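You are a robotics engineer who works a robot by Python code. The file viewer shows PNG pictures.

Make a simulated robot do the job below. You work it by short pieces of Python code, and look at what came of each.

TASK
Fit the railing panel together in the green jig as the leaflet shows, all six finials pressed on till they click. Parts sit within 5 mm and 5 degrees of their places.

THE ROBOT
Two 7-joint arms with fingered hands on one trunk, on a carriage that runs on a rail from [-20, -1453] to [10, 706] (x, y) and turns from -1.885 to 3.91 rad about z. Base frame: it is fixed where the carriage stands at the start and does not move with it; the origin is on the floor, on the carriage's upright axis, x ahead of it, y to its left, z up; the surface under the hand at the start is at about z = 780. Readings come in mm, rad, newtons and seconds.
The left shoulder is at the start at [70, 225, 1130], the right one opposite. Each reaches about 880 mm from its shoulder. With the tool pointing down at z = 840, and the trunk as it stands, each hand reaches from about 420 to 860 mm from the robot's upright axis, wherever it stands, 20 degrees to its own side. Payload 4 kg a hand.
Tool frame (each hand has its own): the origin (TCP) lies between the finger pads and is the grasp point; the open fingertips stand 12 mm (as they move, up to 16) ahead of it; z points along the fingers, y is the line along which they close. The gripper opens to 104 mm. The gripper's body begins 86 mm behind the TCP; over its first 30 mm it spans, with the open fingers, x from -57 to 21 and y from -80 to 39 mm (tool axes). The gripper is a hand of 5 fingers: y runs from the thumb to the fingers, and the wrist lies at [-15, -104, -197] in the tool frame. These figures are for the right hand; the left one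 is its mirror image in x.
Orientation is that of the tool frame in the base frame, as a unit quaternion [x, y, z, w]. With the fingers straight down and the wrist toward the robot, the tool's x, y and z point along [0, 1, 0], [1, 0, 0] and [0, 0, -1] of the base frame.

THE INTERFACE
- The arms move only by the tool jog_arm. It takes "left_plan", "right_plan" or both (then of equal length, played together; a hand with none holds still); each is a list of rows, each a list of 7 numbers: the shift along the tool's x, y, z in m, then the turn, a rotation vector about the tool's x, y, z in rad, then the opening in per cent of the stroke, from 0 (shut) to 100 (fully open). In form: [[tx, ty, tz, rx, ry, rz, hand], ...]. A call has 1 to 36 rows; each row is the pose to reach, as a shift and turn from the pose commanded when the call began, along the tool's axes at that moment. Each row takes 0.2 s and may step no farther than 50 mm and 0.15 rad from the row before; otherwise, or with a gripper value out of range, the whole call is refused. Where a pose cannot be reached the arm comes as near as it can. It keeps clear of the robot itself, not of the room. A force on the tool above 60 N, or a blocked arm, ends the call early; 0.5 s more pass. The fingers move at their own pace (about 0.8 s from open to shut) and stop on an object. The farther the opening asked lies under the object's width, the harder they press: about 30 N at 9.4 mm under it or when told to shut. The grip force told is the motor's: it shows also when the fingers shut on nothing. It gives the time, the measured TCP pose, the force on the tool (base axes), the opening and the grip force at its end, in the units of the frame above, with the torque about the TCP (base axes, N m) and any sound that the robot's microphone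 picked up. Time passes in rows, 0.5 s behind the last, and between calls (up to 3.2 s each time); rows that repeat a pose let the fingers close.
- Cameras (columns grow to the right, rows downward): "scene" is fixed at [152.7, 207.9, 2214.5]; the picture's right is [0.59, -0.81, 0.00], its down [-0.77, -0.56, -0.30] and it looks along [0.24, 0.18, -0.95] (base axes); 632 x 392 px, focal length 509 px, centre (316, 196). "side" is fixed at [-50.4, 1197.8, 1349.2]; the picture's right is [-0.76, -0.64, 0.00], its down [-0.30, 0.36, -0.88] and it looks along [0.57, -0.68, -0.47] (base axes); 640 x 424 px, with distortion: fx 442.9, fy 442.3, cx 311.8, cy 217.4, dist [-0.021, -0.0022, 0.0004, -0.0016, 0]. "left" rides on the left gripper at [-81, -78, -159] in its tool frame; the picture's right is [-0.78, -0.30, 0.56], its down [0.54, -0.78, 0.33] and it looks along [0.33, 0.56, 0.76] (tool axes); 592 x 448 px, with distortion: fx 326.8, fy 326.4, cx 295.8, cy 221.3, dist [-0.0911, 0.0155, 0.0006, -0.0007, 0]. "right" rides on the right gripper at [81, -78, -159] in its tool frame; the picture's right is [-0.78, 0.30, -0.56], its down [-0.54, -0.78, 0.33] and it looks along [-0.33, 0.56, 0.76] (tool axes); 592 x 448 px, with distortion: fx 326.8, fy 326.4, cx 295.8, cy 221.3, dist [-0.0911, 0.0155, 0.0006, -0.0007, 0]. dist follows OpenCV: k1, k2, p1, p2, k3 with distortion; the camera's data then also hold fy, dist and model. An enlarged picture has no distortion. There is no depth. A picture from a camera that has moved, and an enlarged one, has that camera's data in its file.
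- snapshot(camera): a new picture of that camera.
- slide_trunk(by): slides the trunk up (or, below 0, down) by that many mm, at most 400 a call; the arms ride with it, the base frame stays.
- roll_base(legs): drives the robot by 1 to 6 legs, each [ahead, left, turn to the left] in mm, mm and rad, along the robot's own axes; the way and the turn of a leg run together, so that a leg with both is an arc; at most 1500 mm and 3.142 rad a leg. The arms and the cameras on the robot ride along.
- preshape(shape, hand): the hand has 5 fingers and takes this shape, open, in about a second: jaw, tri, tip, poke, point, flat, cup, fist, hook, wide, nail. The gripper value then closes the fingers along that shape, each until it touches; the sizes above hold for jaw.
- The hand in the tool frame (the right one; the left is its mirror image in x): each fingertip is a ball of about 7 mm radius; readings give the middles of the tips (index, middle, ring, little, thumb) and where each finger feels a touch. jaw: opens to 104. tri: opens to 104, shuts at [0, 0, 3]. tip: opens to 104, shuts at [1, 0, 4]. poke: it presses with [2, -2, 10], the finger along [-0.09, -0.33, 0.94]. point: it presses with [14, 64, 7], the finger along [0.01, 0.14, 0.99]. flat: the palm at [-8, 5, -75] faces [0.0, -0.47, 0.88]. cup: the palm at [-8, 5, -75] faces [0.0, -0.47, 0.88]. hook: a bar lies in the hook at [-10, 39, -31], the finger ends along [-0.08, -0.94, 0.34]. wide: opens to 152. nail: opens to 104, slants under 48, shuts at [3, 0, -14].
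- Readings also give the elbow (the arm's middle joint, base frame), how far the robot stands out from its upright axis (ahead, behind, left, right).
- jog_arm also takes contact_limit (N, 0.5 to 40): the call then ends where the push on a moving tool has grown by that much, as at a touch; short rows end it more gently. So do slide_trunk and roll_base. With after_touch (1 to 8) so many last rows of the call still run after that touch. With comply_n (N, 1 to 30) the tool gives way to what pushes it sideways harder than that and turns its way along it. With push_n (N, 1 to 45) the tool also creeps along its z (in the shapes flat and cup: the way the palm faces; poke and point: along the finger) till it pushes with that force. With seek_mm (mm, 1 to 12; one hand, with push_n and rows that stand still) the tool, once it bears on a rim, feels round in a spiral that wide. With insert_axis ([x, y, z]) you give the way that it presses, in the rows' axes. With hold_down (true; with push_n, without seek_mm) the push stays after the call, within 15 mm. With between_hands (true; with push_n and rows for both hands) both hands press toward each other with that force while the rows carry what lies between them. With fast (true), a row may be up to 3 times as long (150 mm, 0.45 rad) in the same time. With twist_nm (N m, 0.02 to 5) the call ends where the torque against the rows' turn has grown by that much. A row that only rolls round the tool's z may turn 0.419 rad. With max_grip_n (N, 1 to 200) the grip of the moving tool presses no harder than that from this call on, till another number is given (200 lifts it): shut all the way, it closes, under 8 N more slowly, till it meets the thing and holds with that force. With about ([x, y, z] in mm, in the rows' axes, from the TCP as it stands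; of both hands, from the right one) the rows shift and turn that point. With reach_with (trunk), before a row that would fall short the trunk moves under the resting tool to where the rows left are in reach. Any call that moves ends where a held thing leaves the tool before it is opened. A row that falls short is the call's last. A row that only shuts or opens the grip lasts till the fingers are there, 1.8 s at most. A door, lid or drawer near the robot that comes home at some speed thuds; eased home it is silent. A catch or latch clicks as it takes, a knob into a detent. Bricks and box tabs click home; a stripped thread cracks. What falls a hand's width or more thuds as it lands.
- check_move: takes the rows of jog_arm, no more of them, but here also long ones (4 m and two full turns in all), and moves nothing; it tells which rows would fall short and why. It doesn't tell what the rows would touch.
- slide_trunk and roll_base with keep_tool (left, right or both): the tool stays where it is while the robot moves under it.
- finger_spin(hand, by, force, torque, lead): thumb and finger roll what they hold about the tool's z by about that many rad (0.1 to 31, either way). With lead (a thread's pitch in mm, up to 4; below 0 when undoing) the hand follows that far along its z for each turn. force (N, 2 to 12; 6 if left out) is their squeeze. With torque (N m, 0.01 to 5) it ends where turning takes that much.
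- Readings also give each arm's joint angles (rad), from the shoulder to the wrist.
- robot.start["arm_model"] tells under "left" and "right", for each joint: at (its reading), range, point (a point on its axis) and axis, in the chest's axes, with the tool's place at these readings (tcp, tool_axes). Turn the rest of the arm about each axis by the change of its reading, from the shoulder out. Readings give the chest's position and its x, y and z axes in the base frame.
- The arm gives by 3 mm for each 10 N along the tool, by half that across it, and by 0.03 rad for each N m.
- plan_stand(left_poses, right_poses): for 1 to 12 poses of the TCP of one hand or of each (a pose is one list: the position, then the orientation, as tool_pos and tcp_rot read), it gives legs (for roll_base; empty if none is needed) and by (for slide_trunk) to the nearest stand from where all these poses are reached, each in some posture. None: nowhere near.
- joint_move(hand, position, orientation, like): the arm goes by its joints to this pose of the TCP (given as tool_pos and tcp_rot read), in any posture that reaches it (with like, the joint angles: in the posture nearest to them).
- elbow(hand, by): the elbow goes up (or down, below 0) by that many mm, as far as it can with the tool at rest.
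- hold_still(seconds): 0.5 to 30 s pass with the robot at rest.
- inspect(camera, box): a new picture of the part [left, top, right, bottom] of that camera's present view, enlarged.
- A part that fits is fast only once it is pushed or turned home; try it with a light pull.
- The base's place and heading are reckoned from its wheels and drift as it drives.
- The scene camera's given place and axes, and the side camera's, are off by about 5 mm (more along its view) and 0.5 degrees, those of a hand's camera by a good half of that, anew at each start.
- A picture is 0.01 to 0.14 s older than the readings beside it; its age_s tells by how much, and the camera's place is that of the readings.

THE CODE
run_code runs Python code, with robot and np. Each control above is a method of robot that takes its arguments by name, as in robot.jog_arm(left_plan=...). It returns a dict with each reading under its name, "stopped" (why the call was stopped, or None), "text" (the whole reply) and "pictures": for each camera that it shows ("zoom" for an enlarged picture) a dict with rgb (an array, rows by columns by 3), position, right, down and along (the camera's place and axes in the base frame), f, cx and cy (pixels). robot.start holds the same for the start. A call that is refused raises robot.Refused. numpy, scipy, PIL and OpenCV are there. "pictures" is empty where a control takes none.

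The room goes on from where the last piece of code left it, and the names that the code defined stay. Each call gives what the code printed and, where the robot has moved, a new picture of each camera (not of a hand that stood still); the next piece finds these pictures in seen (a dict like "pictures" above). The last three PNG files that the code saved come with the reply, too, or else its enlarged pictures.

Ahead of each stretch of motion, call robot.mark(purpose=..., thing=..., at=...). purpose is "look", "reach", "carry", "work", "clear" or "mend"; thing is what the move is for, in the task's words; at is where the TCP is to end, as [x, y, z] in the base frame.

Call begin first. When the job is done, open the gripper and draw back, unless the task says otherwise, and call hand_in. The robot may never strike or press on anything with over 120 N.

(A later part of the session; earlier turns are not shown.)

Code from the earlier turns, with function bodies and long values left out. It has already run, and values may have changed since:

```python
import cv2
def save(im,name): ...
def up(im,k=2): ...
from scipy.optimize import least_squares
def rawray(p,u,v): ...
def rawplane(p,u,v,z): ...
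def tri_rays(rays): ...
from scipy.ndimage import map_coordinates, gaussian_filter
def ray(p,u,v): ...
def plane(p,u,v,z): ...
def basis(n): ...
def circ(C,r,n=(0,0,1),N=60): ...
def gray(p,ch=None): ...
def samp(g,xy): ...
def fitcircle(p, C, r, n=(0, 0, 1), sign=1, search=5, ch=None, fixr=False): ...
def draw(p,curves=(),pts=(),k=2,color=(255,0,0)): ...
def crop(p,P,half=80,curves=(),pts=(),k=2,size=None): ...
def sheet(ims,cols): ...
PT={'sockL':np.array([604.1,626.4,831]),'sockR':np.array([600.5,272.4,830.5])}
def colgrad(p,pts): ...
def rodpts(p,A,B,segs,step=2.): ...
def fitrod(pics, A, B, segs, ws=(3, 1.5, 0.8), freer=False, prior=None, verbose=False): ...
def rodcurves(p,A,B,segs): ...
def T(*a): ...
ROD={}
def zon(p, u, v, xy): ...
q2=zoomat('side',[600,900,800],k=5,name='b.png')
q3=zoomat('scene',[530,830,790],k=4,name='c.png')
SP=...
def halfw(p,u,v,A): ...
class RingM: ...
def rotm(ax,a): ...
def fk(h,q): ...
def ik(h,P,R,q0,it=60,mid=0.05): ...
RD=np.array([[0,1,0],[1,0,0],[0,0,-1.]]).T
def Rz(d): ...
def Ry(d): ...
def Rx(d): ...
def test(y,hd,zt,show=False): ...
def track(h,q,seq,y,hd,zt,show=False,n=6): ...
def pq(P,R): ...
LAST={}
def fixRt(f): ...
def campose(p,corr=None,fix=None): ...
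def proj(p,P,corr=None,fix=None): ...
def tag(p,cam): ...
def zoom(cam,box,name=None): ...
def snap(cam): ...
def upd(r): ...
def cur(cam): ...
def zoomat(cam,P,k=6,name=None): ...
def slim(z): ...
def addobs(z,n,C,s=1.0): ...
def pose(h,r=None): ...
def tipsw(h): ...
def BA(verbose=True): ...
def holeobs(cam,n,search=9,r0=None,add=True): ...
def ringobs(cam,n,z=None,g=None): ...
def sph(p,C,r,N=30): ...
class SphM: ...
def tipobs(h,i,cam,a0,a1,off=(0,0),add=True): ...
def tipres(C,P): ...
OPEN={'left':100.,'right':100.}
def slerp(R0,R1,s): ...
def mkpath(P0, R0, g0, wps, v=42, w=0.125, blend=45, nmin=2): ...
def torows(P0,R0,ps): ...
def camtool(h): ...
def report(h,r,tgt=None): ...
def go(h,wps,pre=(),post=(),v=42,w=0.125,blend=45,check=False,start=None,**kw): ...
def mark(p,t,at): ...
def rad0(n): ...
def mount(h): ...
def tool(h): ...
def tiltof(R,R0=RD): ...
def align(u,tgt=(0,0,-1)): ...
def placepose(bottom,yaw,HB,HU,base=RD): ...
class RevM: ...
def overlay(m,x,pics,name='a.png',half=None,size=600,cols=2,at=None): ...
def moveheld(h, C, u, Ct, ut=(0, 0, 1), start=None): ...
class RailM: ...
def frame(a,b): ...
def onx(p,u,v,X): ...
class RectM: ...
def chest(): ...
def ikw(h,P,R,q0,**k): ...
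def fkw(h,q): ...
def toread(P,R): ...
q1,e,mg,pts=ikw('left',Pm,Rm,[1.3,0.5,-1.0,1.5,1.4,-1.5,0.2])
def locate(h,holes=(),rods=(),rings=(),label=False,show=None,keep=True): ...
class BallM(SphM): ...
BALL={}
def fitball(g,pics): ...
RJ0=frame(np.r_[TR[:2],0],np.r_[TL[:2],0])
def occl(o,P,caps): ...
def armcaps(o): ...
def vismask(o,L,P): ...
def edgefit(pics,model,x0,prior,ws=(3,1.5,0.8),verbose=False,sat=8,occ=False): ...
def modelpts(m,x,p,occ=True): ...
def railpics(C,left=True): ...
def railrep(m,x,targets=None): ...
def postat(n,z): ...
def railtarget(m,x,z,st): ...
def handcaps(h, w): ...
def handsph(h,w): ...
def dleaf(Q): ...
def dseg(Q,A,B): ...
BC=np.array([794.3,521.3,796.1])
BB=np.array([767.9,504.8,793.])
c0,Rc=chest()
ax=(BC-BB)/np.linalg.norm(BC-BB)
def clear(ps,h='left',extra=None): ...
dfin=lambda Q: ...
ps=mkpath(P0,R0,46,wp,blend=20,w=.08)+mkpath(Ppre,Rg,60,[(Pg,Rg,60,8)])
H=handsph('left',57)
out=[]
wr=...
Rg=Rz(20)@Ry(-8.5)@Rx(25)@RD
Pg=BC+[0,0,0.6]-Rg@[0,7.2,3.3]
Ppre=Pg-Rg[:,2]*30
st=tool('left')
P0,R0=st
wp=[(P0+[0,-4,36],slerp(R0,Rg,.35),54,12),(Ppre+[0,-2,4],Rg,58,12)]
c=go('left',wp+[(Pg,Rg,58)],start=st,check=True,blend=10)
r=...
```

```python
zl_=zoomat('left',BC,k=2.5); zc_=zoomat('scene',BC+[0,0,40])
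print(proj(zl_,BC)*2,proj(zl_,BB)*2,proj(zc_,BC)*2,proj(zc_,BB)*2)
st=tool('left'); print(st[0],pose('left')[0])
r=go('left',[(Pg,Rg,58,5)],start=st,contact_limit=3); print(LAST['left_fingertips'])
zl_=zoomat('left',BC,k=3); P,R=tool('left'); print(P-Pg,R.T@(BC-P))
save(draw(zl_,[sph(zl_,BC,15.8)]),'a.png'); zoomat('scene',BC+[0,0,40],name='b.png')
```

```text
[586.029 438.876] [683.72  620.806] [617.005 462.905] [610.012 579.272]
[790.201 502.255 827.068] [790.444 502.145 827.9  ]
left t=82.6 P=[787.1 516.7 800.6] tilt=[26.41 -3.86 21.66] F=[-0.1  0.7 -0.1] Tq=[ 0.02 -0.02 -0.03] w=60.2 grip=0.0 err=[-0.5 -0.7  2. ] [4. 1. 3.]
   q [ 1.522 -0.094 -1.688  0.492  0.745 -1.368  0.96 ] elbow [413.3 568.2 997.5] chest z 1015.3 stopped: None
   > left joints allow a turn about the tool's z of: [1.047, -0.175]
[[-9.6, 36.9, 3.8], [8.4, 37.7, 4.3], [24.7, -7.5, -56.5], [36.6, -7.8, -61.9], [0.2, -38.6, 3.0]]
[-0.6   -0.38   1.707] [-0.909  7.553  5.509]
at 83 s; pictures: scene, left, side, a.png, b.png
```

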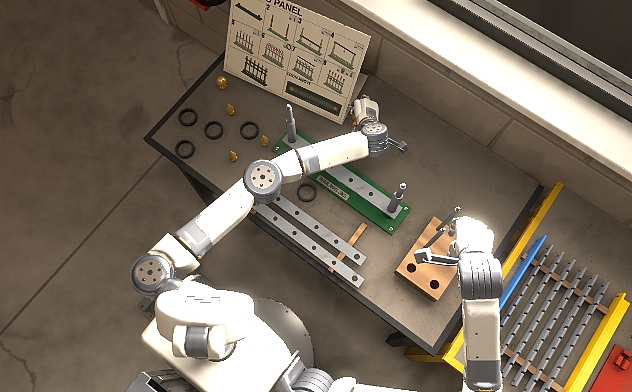

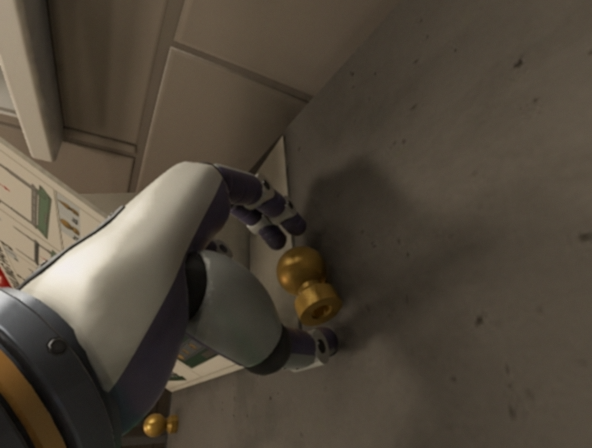

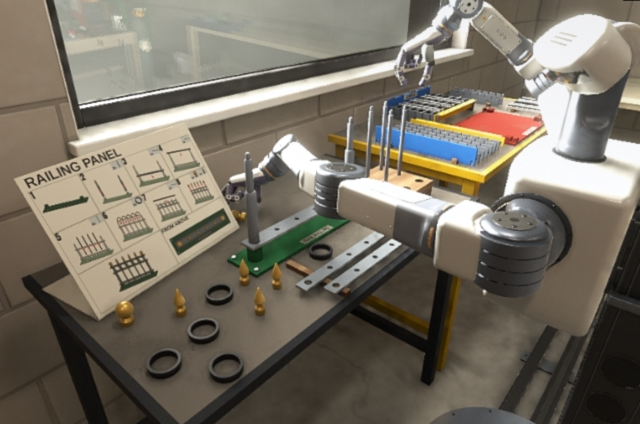

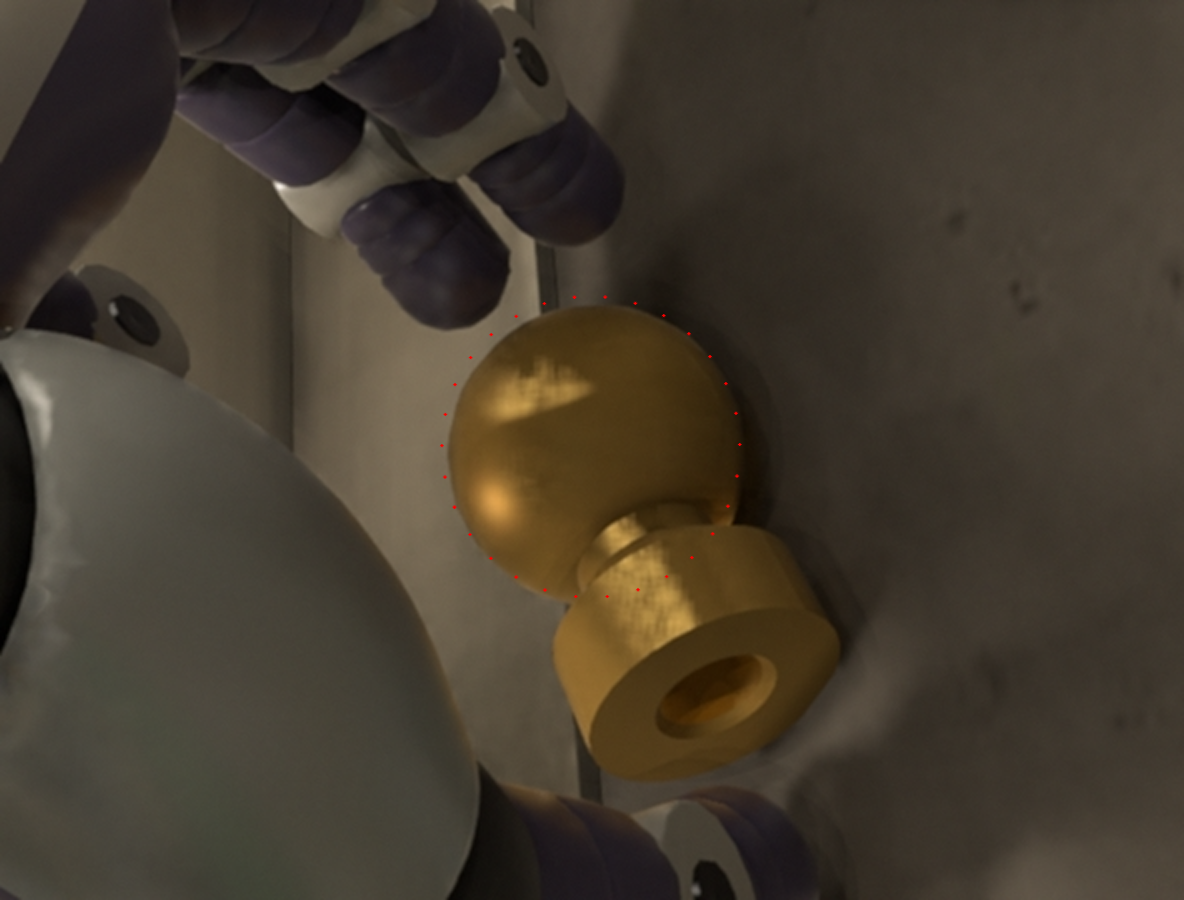

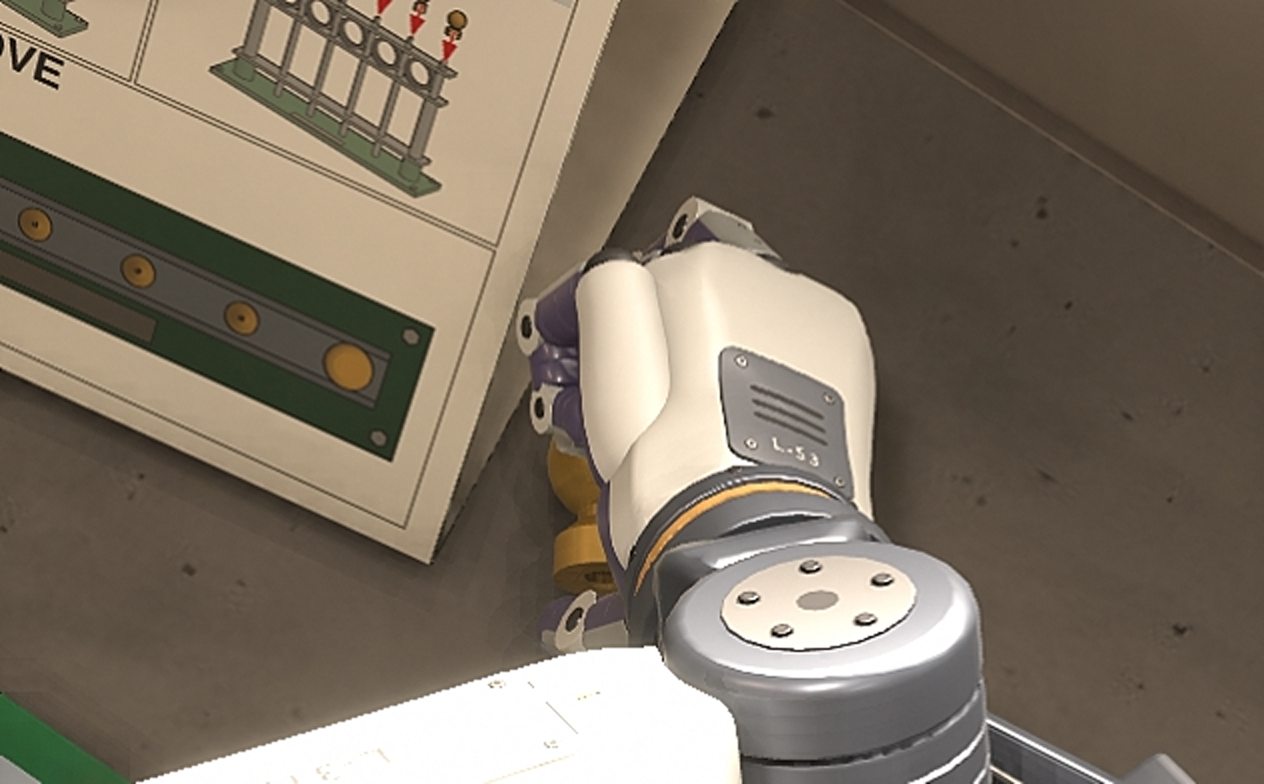

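```python
st=tool('left'); P0,R0=st
r=go('left',[(P0+R0@[-1.4,-0.3,1.8],R0,56,2)],post=[56,0,0],start=st,max_grip_n=10); print(LAST['left_fingertips'])
zoomat('left',BC,k=3,name='a.png')
```

```text
left t=84.6 P=[785.8 516.1 797.4] tilt=[26.41 -3.86 21.66] F=[-0.7  0.7  0.3] Tq=[ 0.    0.02 -0.03] w=41.1 grip=10.1 err=[-1.4 -0.4 -0.7] [ 0. -1. -0.]
   q [ 1.517 -0.094 -1.688  0.489  0.744 -1.363  0.962] elbow [410.2 566.5 993.4] chest z 1015.3 stopped: None
   > left_mean force: [0.07, -0.15, 0.49]
   > left_touch: [[-6.3, 21.8, 4.3], [5.4, 22.0, 4.9], -, -, [2.2, -25.2, 3.7]]
   > left joints allow a turn about the tool's z of: [1.047, -0.175]
[[-8.5, 25.8, 4.7], [9.0, 26.8, 3.8], [24.8, -7.0, -58.5], [36.0, -8.3, -65.2], [0.3, -29.7, 3.4]]
at 85 s; pictures: scene, left, side, a.png
```

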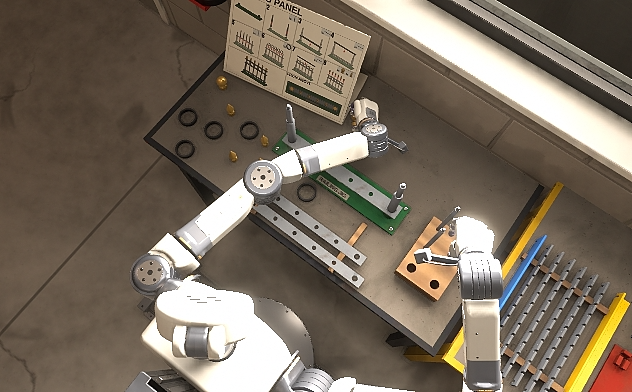

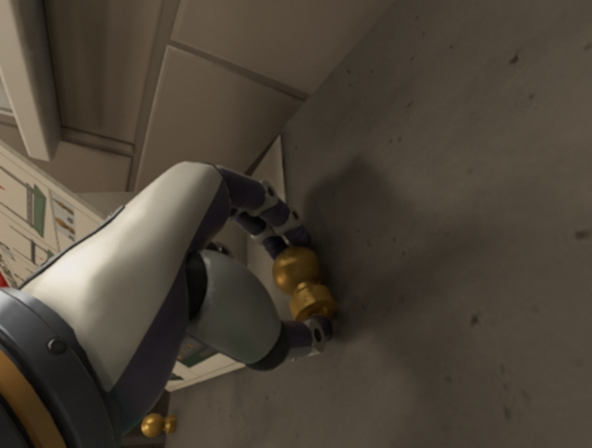

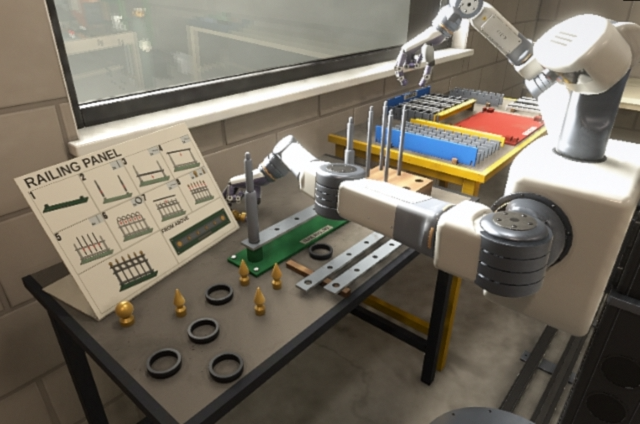

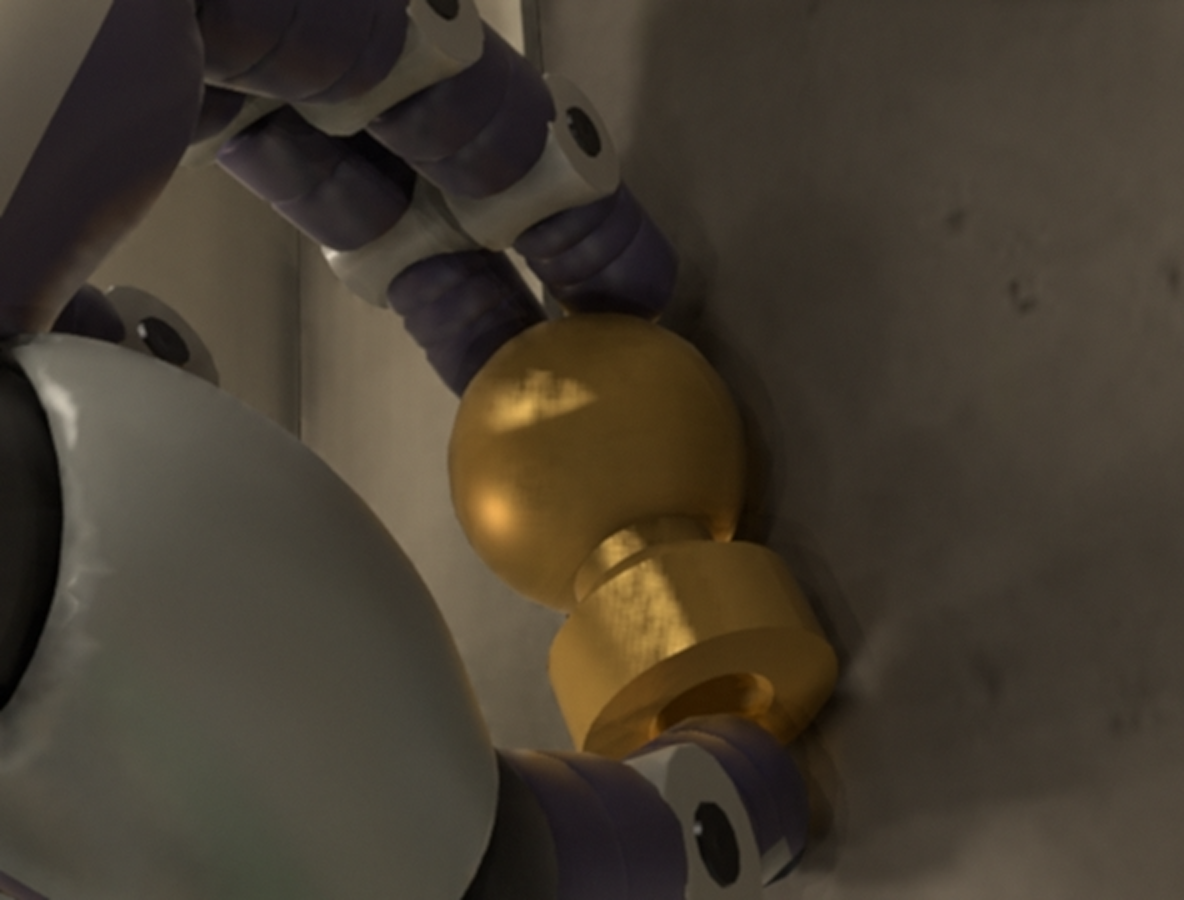

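```python
def dbox(Q,C,R,half): return np.linalg.norm(np.clip(np.abs((Q-C)@R)-half,0,None),axis=1)
OBST={'leaf':dleaf,'table':lambda Q:np.where(Q[:,0]>350,Q[:,2]-780.3,np.hypot(350-Q[:,0],np.clip(Q[:,2]-780.3,0,None))),
 'postR':lambda Q:np.minimum(dseg(Q,postat('postR',790),postat('postR',950))-12.5,dseg(Q,postat('postR',790),postat('postR',1039))-8),
 'postL':lambda Q:np.minimum(dseg(Q,postat('postL',790),postat('postL',950))-12.5,dseg(Q,postat('postL',790),postat('postL',1039))-8),
 'railB':lambda Q:dbox(Q,np.array([600.5,447.5,833.3]),RJ0,[200,21,3]),'plate':lambda Q:dbox(Q,np.array([600.5,447.5,785]),RJ0,[220,48,5.5]),
 'railM':lambda Q:dbox(Q,(PT['M0']+PT['M5'])/2-[0,0,3],frame(PT['M0'],PT['M5']),[200,15,3]),'railT':lambda Q:dbox(Q,(PT['T0']+PT['T5'])/2-[0,0,3],frame(PT['T0'],PT['T5']),[200,15,3])}
for b in('bar1','bar2','bar3','bar4'): OBST[b]=(lambda b:lambda Q:dseg(Q,ROD[b][0]-[0,0,5],ROD[b][1])-6)(b)
for z in(q1,q2,q3): z['cam']='side' if z is not q3 else 'scene'
SP={'s1':T((q2,901,163),(q3,659,209))[0],'s2':T((q1,902,418),(q3,680,587))[0],'s3':T((q1,714,86),(q3,939,462))[0],'s4':T((q1,1115,125),(q3,913,642))[0]}; print(SP)
BALL['b1']=np.r_[T((q2,375,368),(q3,604,30))[0],15.8]
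for n in SP: OBST[n]=(lambda n:lambda Q:np.minimum(dseg(Q,np.r_[SP[n][:2],785],np.r_[SP[n][:2],810])-11,dseg(Q,np.r_[SP[n][:2],810],np.r_[SP[n][:2],836])-6))(n)
OBST['b1']=lambda Q:dseg(Q,BALL['b1'][:3],BALL['b1'][:3]-[0,0,20])-15.8
def sweep(h,wps,start=None,g=None,held=None,skip=(),lim=25,**k):
    P0,R0=start or pose(h); ps=mkpath(P0,R0,OPEN[h],wps,**k); q=np.array(LAST[h+'_joint angles']); best={}; Pp,Rp=P0,R0
    for i,(P1,R1,g1) in enumerate(ps):
        for s in(.5,1):
            P,R=Pp+(P1-Pp)*s,slerp(Rp,R1,s); H=handsph(h,g1*1.04 if g is None else g)
            if held is not None: H=np.vstack([H,held])
            Q=P+H[:,:3]@R.T; rr=H[:,3]; q,e,mg,pts=ikw(h,P,R,q,it=14,mid=0.0); t=np.linspace(0,1,14)[:,None]
            Q=np.vstack([Q,pts[3]+(pts[5]-pts[3])*t,pts[1]+(pts[3]-pts[1])*t]); rr=np.r_[rr,np.full(14,54.),np.full(14,62.)]
            for n,f in OBST.items():
                if n in skip: continue
                d=f(Q)-rr; j=d.argmin()
                if d[j]<best.get(n,(lim,))[0]: best[n]=(round(float(d[j]),1),i,'arm' if j>=len(H) else H[j].round().astype(int).tolist())
        Pp,Rp=P1,R1
    print(len(ps),'rows; clearances:',best)
st=tool('left'); P0,R0=st
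hb=R0.T@(BC-P0); hax=R0.T@ax; held=np.array([np.r_[hb,15.8],np.r_[hb-hax*26,13]])
def lying(az,roll):
    R=Rz(az-12)@Ry(-6)@Rx(roll)@RD; a=np.array([np.cos(np.radians(az))*0.995,np.sin(np.radians(az))*.995,0.099]); return align(R@hax,a)@R
Rl=lying(60,0); Pl=np.array([508,412,796.1])-Rl@hb
wp=[(P0-R0[:,2]*50,R0,0,14),([715,480,895],lying(28,5),0,28),([560,465,895],lying(34,0),0,30),(Pl+[0,0,70],Rl,0,18),(Pl+[0,0,14],Rl,0,12)]
sweep('left',wp,start=st,g=42,held=held,blend=35); c=go('left',wp+[(Pl,Rl,0)],start=st,check=True,blend=35)
```

```text
Traceback (most recent call last):
  File "code55", line 9, in <module>
    for z in(q1,q2,q3): z['cam']='side' if z is not q3 else 'scene'
                        ~^^^^^^^
IndexError: only integers, slices (`:`), ellipsis (`...`), numpy.newaxis (`None`) and integer or boolean arrays are valid indices
at 85 s; pictures: none, as the robot has not moved
```

```python
mspear=RevM([(1,12,10,10),(31,57,10.45,2.0)],[(0,10,'near'),(29.5,10.9,'near')])
SPB={}; ims=[]
for n,v in dict(s1=(579,845.3),s2=(464.7,742.7),s3=(559.5,697.4),s4=(497.7,661.2)).items():
    g=np.r_[v,780.3]; pics=[zoomat('side',g+[0,0,30]),zoomat('scene',g+[0,0,30])]
    x=edgefit(pics,mspear,np.r_[g,0,0],[3,3,.5,1e-4,1e-4],ws=(2.5,1.5,.8),verbose=True,occ=True); SPB[n]=x[:3]; SP[n]=x[:3]+[0,0,61]; print(n,x[:3])
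    ims+=[crop(pics[0],g+[0,0,30],110,[modelpts(mspear,x,pics[0])],size=330),crop(pics[1],g+[0,0,30],55,[modelpts(mspear,x,pics[1])],size=330)]
g=np.array([636.5,926,812.5]); pics=[zoomat('side',g),zoomat('scene',g)]; BALL['b1'],m=fitball(g,pics); print(BALL['b1'])
save(sheet(ims,4),'a.png')
for n in SP: OBST[n]=(lambda n:lambda Q:np.minimum(dseg(Q,np.r_[SP[n][:2],785],np.r_[SP[n][:2],810])-11,dseg(Q,np.r_[SP[n][:2],810],np.r_[SP[n][:2],836])-6))(n)
OBST['b1']=lambda Q:dseg(Q,BALL['b1'][:3],BALL['b1'][:3]-[0,0,20])-15.8
def sweep(h,wps,start=None,g=None,held=None,skip=(),lim=25,**k):
    P0,R0=start or pose(h); ps=mkpath(P0,R0,OPEN[h],wps,**k); q=np.array(LAST[h+'_joint angles']); best={}; Pp,Rp=P0,R0
    for i,(P1,R1,g1) in enumerate(ps):
        for s in(.5,1):
            P,R=Pp+(P1-Pp)*s,slerp(Rp,R1,s); H=handsph(h,g1*1.04 if g is None else g)
            if held is not None: H=np.vstack([H,held])
            Q=P+H[:,:3]@R.T; rr=H[:,3]; q,e,mg,pts=ikw(h,P,R,q,it=14,mid=0.0); t=np.linspace(0,1,14)[:,None]
            Q=np.vstack([Q,pts[3]+(pts[5]-pts[3])*t,pts[1]+(pts[3]-pts[1])*t]); rr=np.r_[rr,np.full(14,54.),np.full(14,62.)]
            for n,f in OBST.items():
                if n in skip: continue
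                d=f(Q)-rr; j=d.argmin()
                if d[j]<best.get(n,(lim,))[0]: best[n]=(round(float(d[j]),1),i,'arm' if j>=len(H) else H[j].round().astype(int).tolist())
        Pp,Rp=P1,R1
    print(len(ps),'rows; clearances:',best)
st=tool('left'); P0,R0=st
hb=R0.T@(BC-P0); hax=R0.T@ax; held=np.array([np.r_[hb,15.8],np.r_[hb-hax*26,13]])
def lying(az,roll):
    R=Rz(az-12)@Ry(-6)@Rx(roll)@RD; a=np.array([np.cos(np.radians(az))*0.995,np.sin(np.radians(az))*.995,0.099]); return align(R@hax,a)@R
Rl=lying(60,0); Pl=np.array([508,412,796.1])-Rl@hb
wp=[(P0-R0[:,2]*50,R0,0,14),([715,480,895],lying(28,5),0,28),([560,465,895],lying(34,0),0,30),(Pl+[0,0,70],Rl,0,18),(Pl+[0,0,14],Rl,0,12)]
sweep('left',wp,start=st,g=42,held=held,blend=35); c=go('left',wp+[(Pl,Rl,0)],start=st,check=True,blend=35)
```

```text
side 156 0.14    scene 168 0.23
s1 [578.849 845.334 780.644]
    side 143 0.19    scene 165 0.16
s2 [464.442 742.746 780.531]
    side 137 0.23    scene 166 0.23
s3 [559.155 697.525 780.736]
    side 167 0.18    scene 0 None
s4 [484.001 674.031 794.065]
    side 40 0.12    scene 45 0.09
[636.6   926.326 812.463  15.879]
23 rows; clearances: {'leaf': (8.9, 0, [42, 19, -54, 9]), 'table': (1.3, 0, [0, 9, 3, 16]), 'railM': (20.4, 22, [0, -39, -17, 10])}
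23 rows: every row is in reach
left fingertips at the last pose, as now bent (base frame): [[526.0, 421.0, 797.0], [513.0, 433.0, 798.0], [471.0, 406.0, 852.0], [461.0, 411.0, 858.0], [484.0, 384.0, 786.0]]
at 85 s; pictures: scene, side, a.png
```

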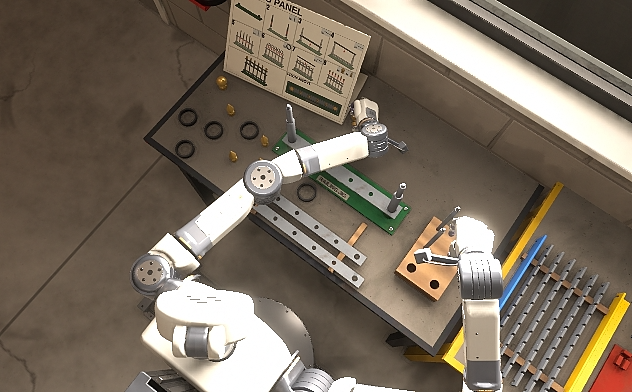

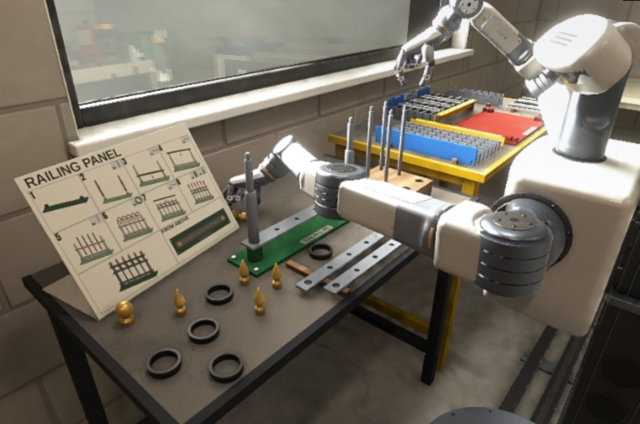

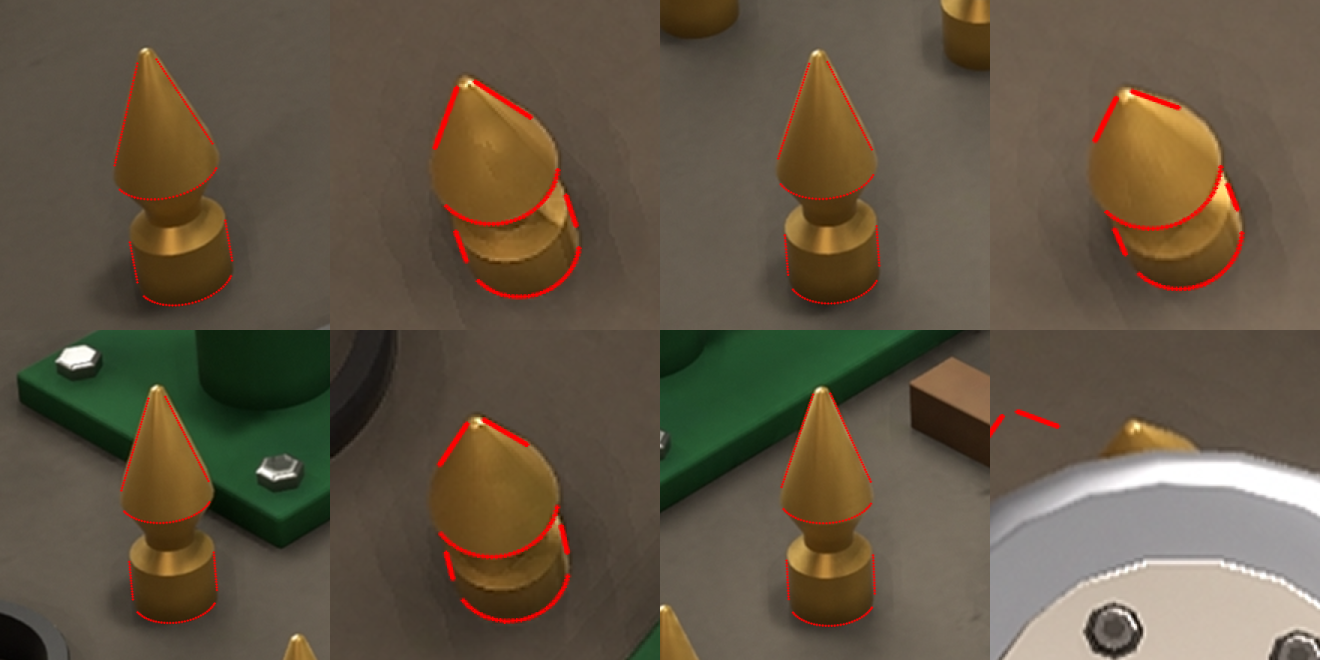

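```python
SPB['s4']=np.array([497.7,661.2,780.6]); SP['s4']=SPB['s4']+[0,0,61]
import inspect as _i
def edgefit(pics,model,x0,prior,ws=(3,1.5,0.8),verbose=False,sat=8,occ=False):
    x=np.array(x0,float); x0=x.copy(); prior=np.array(prior,float)
    for w in ws:
        data=[]
        for p in pics:
            o,_=campose(p); P,n,use=model(x,o); tn=model._t
            if occ: use=use&vismask(o,None,P)
            s=np.arange(-w,w+.001,0.05); d,ok=colgrad(p,P[:,None]+n[:,None]*s[None,:,None])
            i=d.argmax(1); m=d.max(1); ok&=(i>0)&(i<len(s)-1)&use
            uv=proj(p,P+n*s[i][:,None]); g=(proj(p,P+n*0.1)-proj(p,P))/0.1; pxmm=np.linalg.norm(g,axis=1)
            tt=proj(p,P+tn*0.1)-proj(p,P); tt/=np.linalg.norm(tt,axis=1)[:,None]+1e-9; nn=np.c_[-tt[:,1],tt[:,0]]
            st=np.clip(m/0.05/np.maximum(pxmm,1e-3)/sat,0,1)*ok
            data.append((p,o,uv,nn,st,np.linalg.norm(P-o,axis=1)/p['f']))
        def res(x): return np.concatenate([st*sc*np.sum((proj(p,model(x,o)[0])-uv)*nn,1) for p,o,uv,nn,st,sc in data]+[np.tile(0.04*(x-x0)/prior,100)])
        f=least_squares(res,x,x_scale=np.minimum(prior,1),loss='cauchy',f_scale=0.2*w/1.5+.05); x=f.x
    if verbose:
        for p,o,uv,nn,st,sc in data:
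            e=sc*np.sum((proj(p,model(x,o)[0])-uv)*nn,1); print('   ',p['cam'],int((st>0.3).sum()),np.round(np.median(np.abs(e[st>0.3])),2) if (st>0.3).any() else None,end='')
        print()
    return x
Rl=lying(60,8); Pl=np.array([508,412,796.1])-Rl@hb
wp=[(P0-R0[:,2]*50,R0,0,14),([715,480,895],lying(28,8),0,28),([560,465,895],lying(34,5),0,28),(Pl+[0,0,70],Rl,0,16),(Pl+[0,0,12],Rl,0,12)]
sweep('left',wp,start=st,g=42,held=held,blend=35)
mark('carry','ball finial, to the front of the jig',Pl)
r=go('left',wp,start=st,blend=35)
if r['stopped'] is None:
    r=go('left',[(Pl-[0,0,2],Rl,0,3)],start=tool('left'),contact_limit=2)
zoomat('left',Pl,k=2.5,name='a.png'); zoomat('side',Pl,name='b.png')
```

```text
24 rows; clearances: {'leaf': (9.0, 0, [42, 19, -54, 9]), 'table': (1.3, 0, [0, 9, 3, 16]), 'railM': (21.1, 23, [0, -39, -17, 10]), 'plate': (23.7, 23, [-9, 28, 4, 8])}
left t=89.8 P=[502.9 404.7 808.5] tilt=[13.51 -7.47 49.86] F=[ 0.1 -1.  -0.9] Tq=[-0.03  0.   -0.01] w=37.0 grip=10.1 err=[ 0.3  0.3 -0.6] [ 5. -5. -3.]
   q [ 1.808 -0.033 -1.929  1.641  1.367 -1.958  2.405] elbow [ 409.7  586.7 1091.8] chest z 1019.0 stopped: None
   > left_touch: [[-6.0, 20.1, 4.7], [6.7, 21.1, 4.8], -, -, [0.4, -24.8, 0.7]]
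   > left joints allow a turn about the tool's z of: [4.887, -0.873]
left t=91.5 P=[501.7 406.2 801.1] tilt=[13.34 -7.47 49.87] F=[0.3 0.5 0.3] Tq=[ 0.04 -0.03  0.03] w=36.7 grip=10.0 err=[-0.9  1.8  6. ] [ 2. -7. -3.]
   q [ 1.794 -0.031 -1.936  1.642  1.356 -1.953  2.414] elbow [ 406.9  590.1 1087.5] chest z 1019.0 stopped: stopped in row 6 (left hand): the force on the tool changed by as much as was asked; the commanded pose now lies on the row's line, as far along as the tool got
   > left_touch: [[-5.9, 20.3, 4.5], [6.7, 21.4, 5.0], -, -, [0.0, -24.8, 1.5]]
   > left joints allow a turn about the tool's z of: [4.887, -0.873]
   > stopped in row 6 (left hand): the force on the tool changed by as much as was asked; the commanded pose now lies on the row's line, as far along as the tool got
at 91 s; pictures: scene, left, side, a.png, b.png
```

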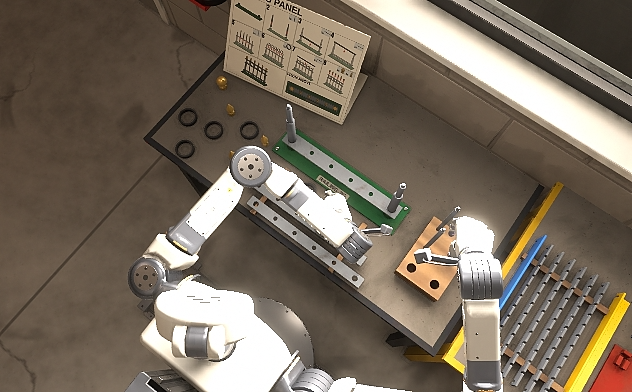

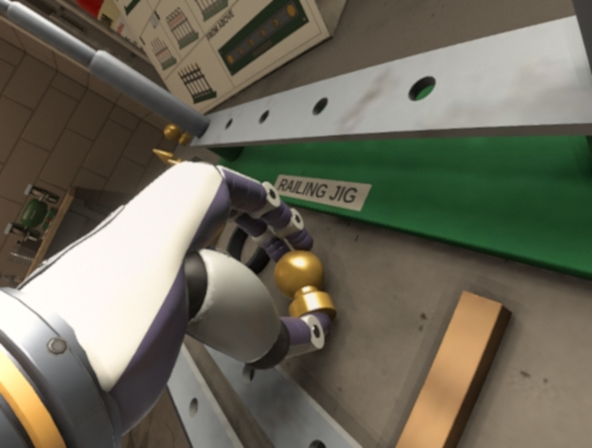

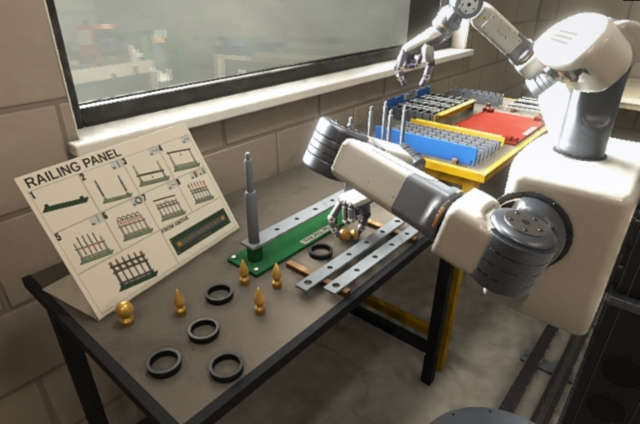

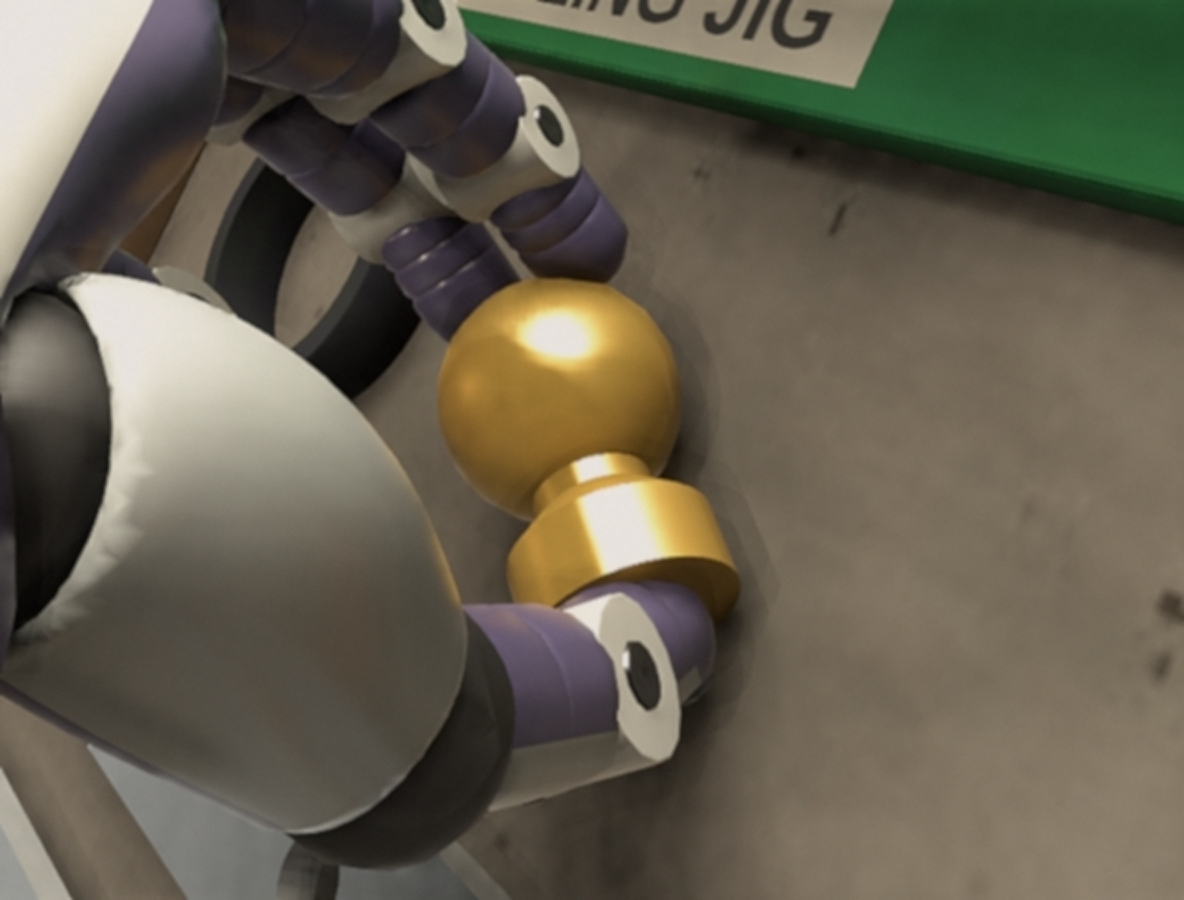

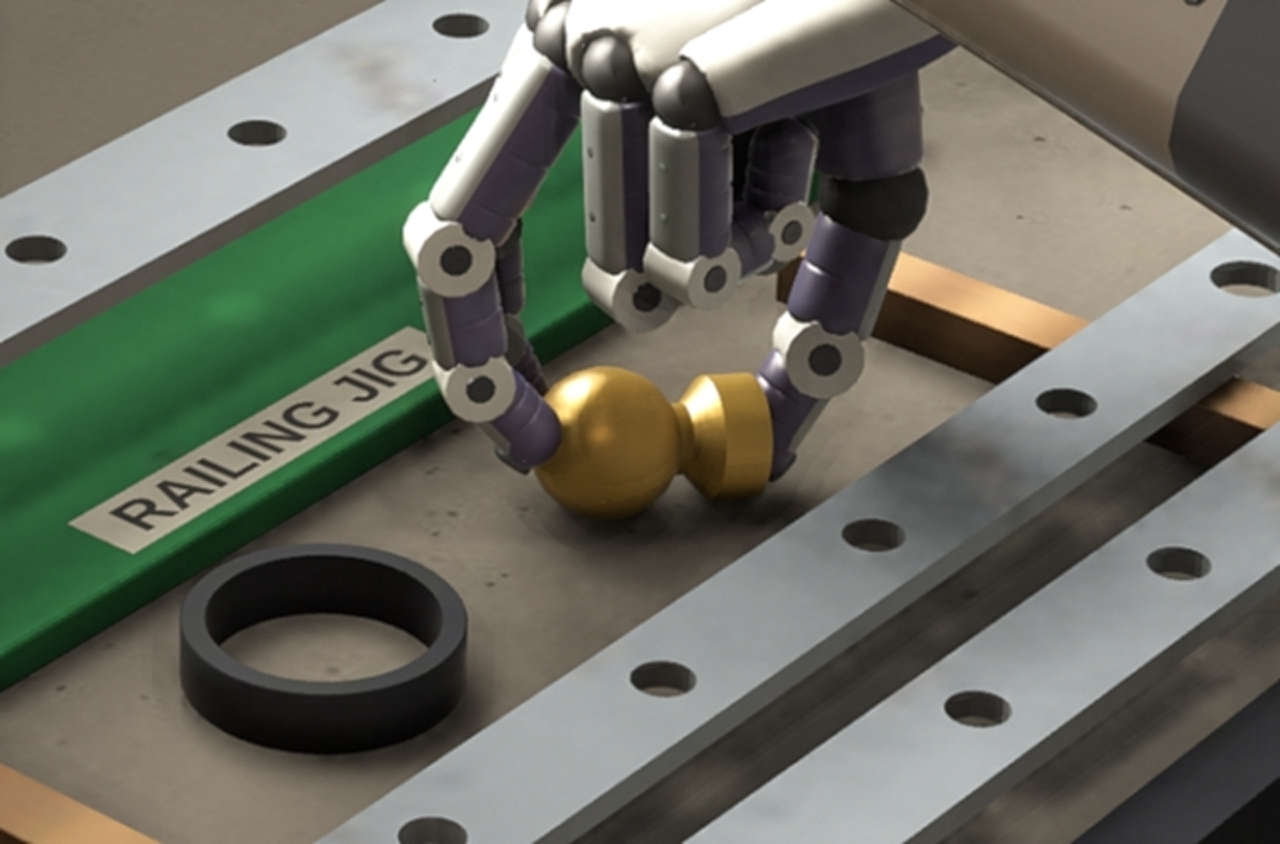

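```python
P,R=locate('left',label=True)
zl_=zoomat('left',Pl,k=2.5); zs_=zoomat('side',Pl); g=P+R@hb; print(g)
x,m=fitball(g,[zl_,zs_]); print(x,'ball in tool',R.T@(x[:3]-P))
mball=RevM([(1,9,12.7,12.7)],[(0,12.7,'wide'),(9.5,12.7,'near')],u0=R@hax)
xc=edgefit([zl_,zs_],mball,np.r_[x[:3]-31.6*(R@hax),0,0],[3,3,3,.1,.1],ws=(3,2,1.2,.8),verbose=True); print(xc[:3],mball.axis(xc),np.linalg.norm(x[:3]-xc[:3]))
save(sheet([crop(p,x[:3],170,[modelpts(m,x,p,False),modelpts(mball,xc,p,False)],size=600) for p in(zl_,zs_)],2),'a.png')
```

```text
locate left dq [-0.4  0.3 -0.3 -0.1 -0.8  0. ] rms 0.22 n 4
[507.567 415.05  800.153]
    left 25 0.2    side 24 0.27
[505.872 417.157 799.539  16.856] ball in tool [2.903 9.269 4.029]
    left 62 0.28    side 54 0.17
[488.563 389.736 793.142] [0.453 0.868 0.203] 33.052525851895176
at 91 s; pictures: a.png
```

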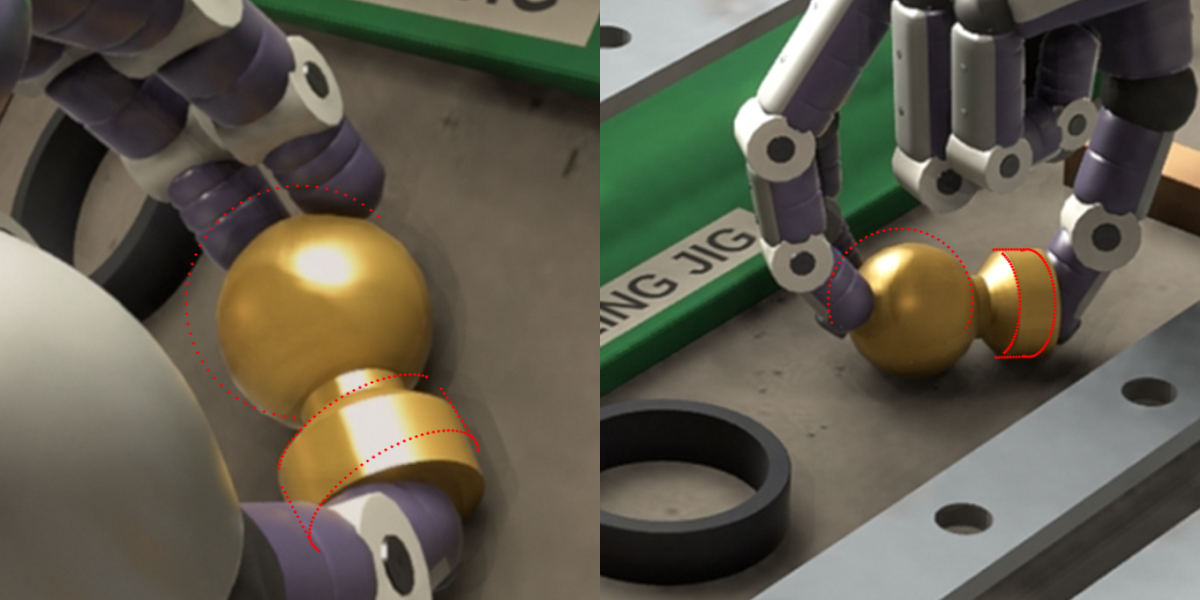

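```python
def gold(p):
    q=dict(p); c=p['rgb'].astype(float); g=(c[...,0]-c[...,2])/(c.sum(2)+25); q['_g']=[gaussian_filter(np.clip(g,0.13,0.27)*700,0.8)]; return q
g=T((zl_,559,400),(zs_,606,442)); print(g)
x,m=fitball(g[0],[gold(zl_),gold(zs_)]); print(x,'ball in tool',R.T@(x[:3]-P))
save(sheet([crop(p,x[:3],170,[modelpts(m,x,p,False)],size=400) for p in(zl_,zs_)]+[cv2.resize(np.dstack([np.clip(gold(p)['_g'][0],0,255).astype(np.uint8)]*3),(400,400)) for p in(zl_,zs_)],4),'a.png')
```

```text
(array([505.037, 413.552, 795.987]), [np.float64(0.36088289964020925), np.float64(0.3608828996400322)])
    left 42 0.07    side 25 0.14
[505.045 414.423 796.159  15.718] ball in tool [1.337 6.014 6.586]
at 91 s; pictures: a.png
```

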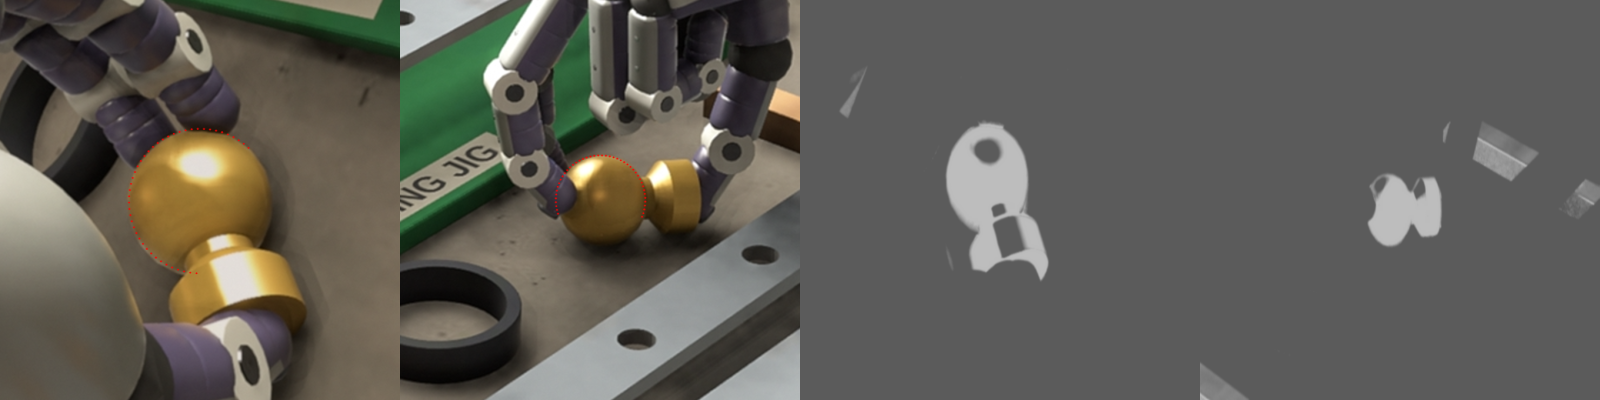

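```python
BALL['b2']=x.copy()
mark('clear','ball finial',P+[0,0,170])
r=go('left',[],pre=[58,58],max_grip_n=20)
r=upd(robot.slide_trunk(by=170,keep_tool='right')); report('left',r); report('right',r)
CM=(PT['M0']+PT['M5'])/2; RM0=frame(PT['M0'],PT['M5']); RgM=np.c_[RM0[:,0],-RM0[:,1],-RM0[:,2]]; print(CM,tiltof(RgM))
GM=CM+[0,0,-3+2.4]+RgM[:,1]*1.0
st=pose('left'); wp=[(GM+[5,-4,90],RgM,38,30),(GM+[0,0,26],RgM,36,16)]
sweep('left',wp,start=st)
mark('reach','middle rail',GM)
r=go('left',wp,start=st)
P,R=locate('left',['M1','M2','T1','T2'],label=True,show='c.png'); print(P-GM,tiltof(R,RgM),LAST['left_fingertips'])
zoomat('side',GM+[30,-10,10],name='a.png')
```

```text
left t=92.8 P=[501.6 406.1 801. ] tilt=[13.34 -6.79 49.77] F=[0.6 0.1 0.4] Tq=[-0.02 -0.02  0.  ] w=59.9 grip=0.0 err=[-0.1 -0.1 -0.1] [-5. 10. -1.]
   q [ 1.792 -0.028 -1.932  1.642  1.36  -1.95   2.409] elbow [ 407.7  588.1 1084.3] chest z 1019.0 stopped: None
   > left_mean force: [-0.03, 0.04, 0.15]
   > left joints allow a turn about the tool's z of: [4.887, -0.873]
left t=96.1 P=[502.3 406.3 971. ] tilt=[13.34 -6.79 49.77] F=[0.2 0.6 0.4] Tq=[0.01 0.   0.01] w=59.9 grip=0.1
   q [ 1.792 -0.028 -1.93   1.642  1.358 -1.951  2.409] elbow [ 406.4  588.1 1254.2] chest z 1188.6 stopped: None
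right t=96.1 P=[ 519.3  103.5 1120.9] tilt=[ 0.16  0.16 20.07] F=[-0.8  0.  -0.2] Tq=[-0.03 -0.01  0.02] w=33.5 grip=0.1
   q [ 1.887  1.25  -1.525  2.    -1.597  1.251 -2.698] elbow [ 199.7 -150.2 1228.9] chest z 1188.6 stopped: None
[437.893 449.872 800.035] [-0.   0.  -0.7]
13 rows; clearances: {'railM': (16.1, 12, [0, -26, 3, 8]), 'railT': (16.5, 12, [0, -26, 3, 8])}
left t=99.4 P=[439.8 449.5 824.9] tilt=[ 0.   -0.16 -0.22] F=[0.2 1.  1. ] Tq=[-0.03  0.02  0.05] w=38.3 grip=0.1 err=[ 0.9 -0.4 -0.5] [ 0. -3.  8.]
   q [ 1.607  0.396 -2.206  2.173  0.574 -1.319  2.108] elbow [ 394.5  732.4 1187.6] chest z 1186.8 stopped: None
   > left joints allow a turn about the tool's z of: [1.222, -1.396]
  locate left dq [ 0.3  0.3  0.2 -0.1  0.8 -0.1] rms 0.39 n 7
[ 0.668 -0.021 25.413] [ 0.   -0.16  0.46] [[-9.3, 25.8, 3.5], [9.2, 25.4, 3.6], [24.8, -6.9, -54.8], [36.0, -7.3, -62.7], [1.0, -27.4, 2.8]]
at 99 s; pictures: scene, left, side, c.png, a.png
```

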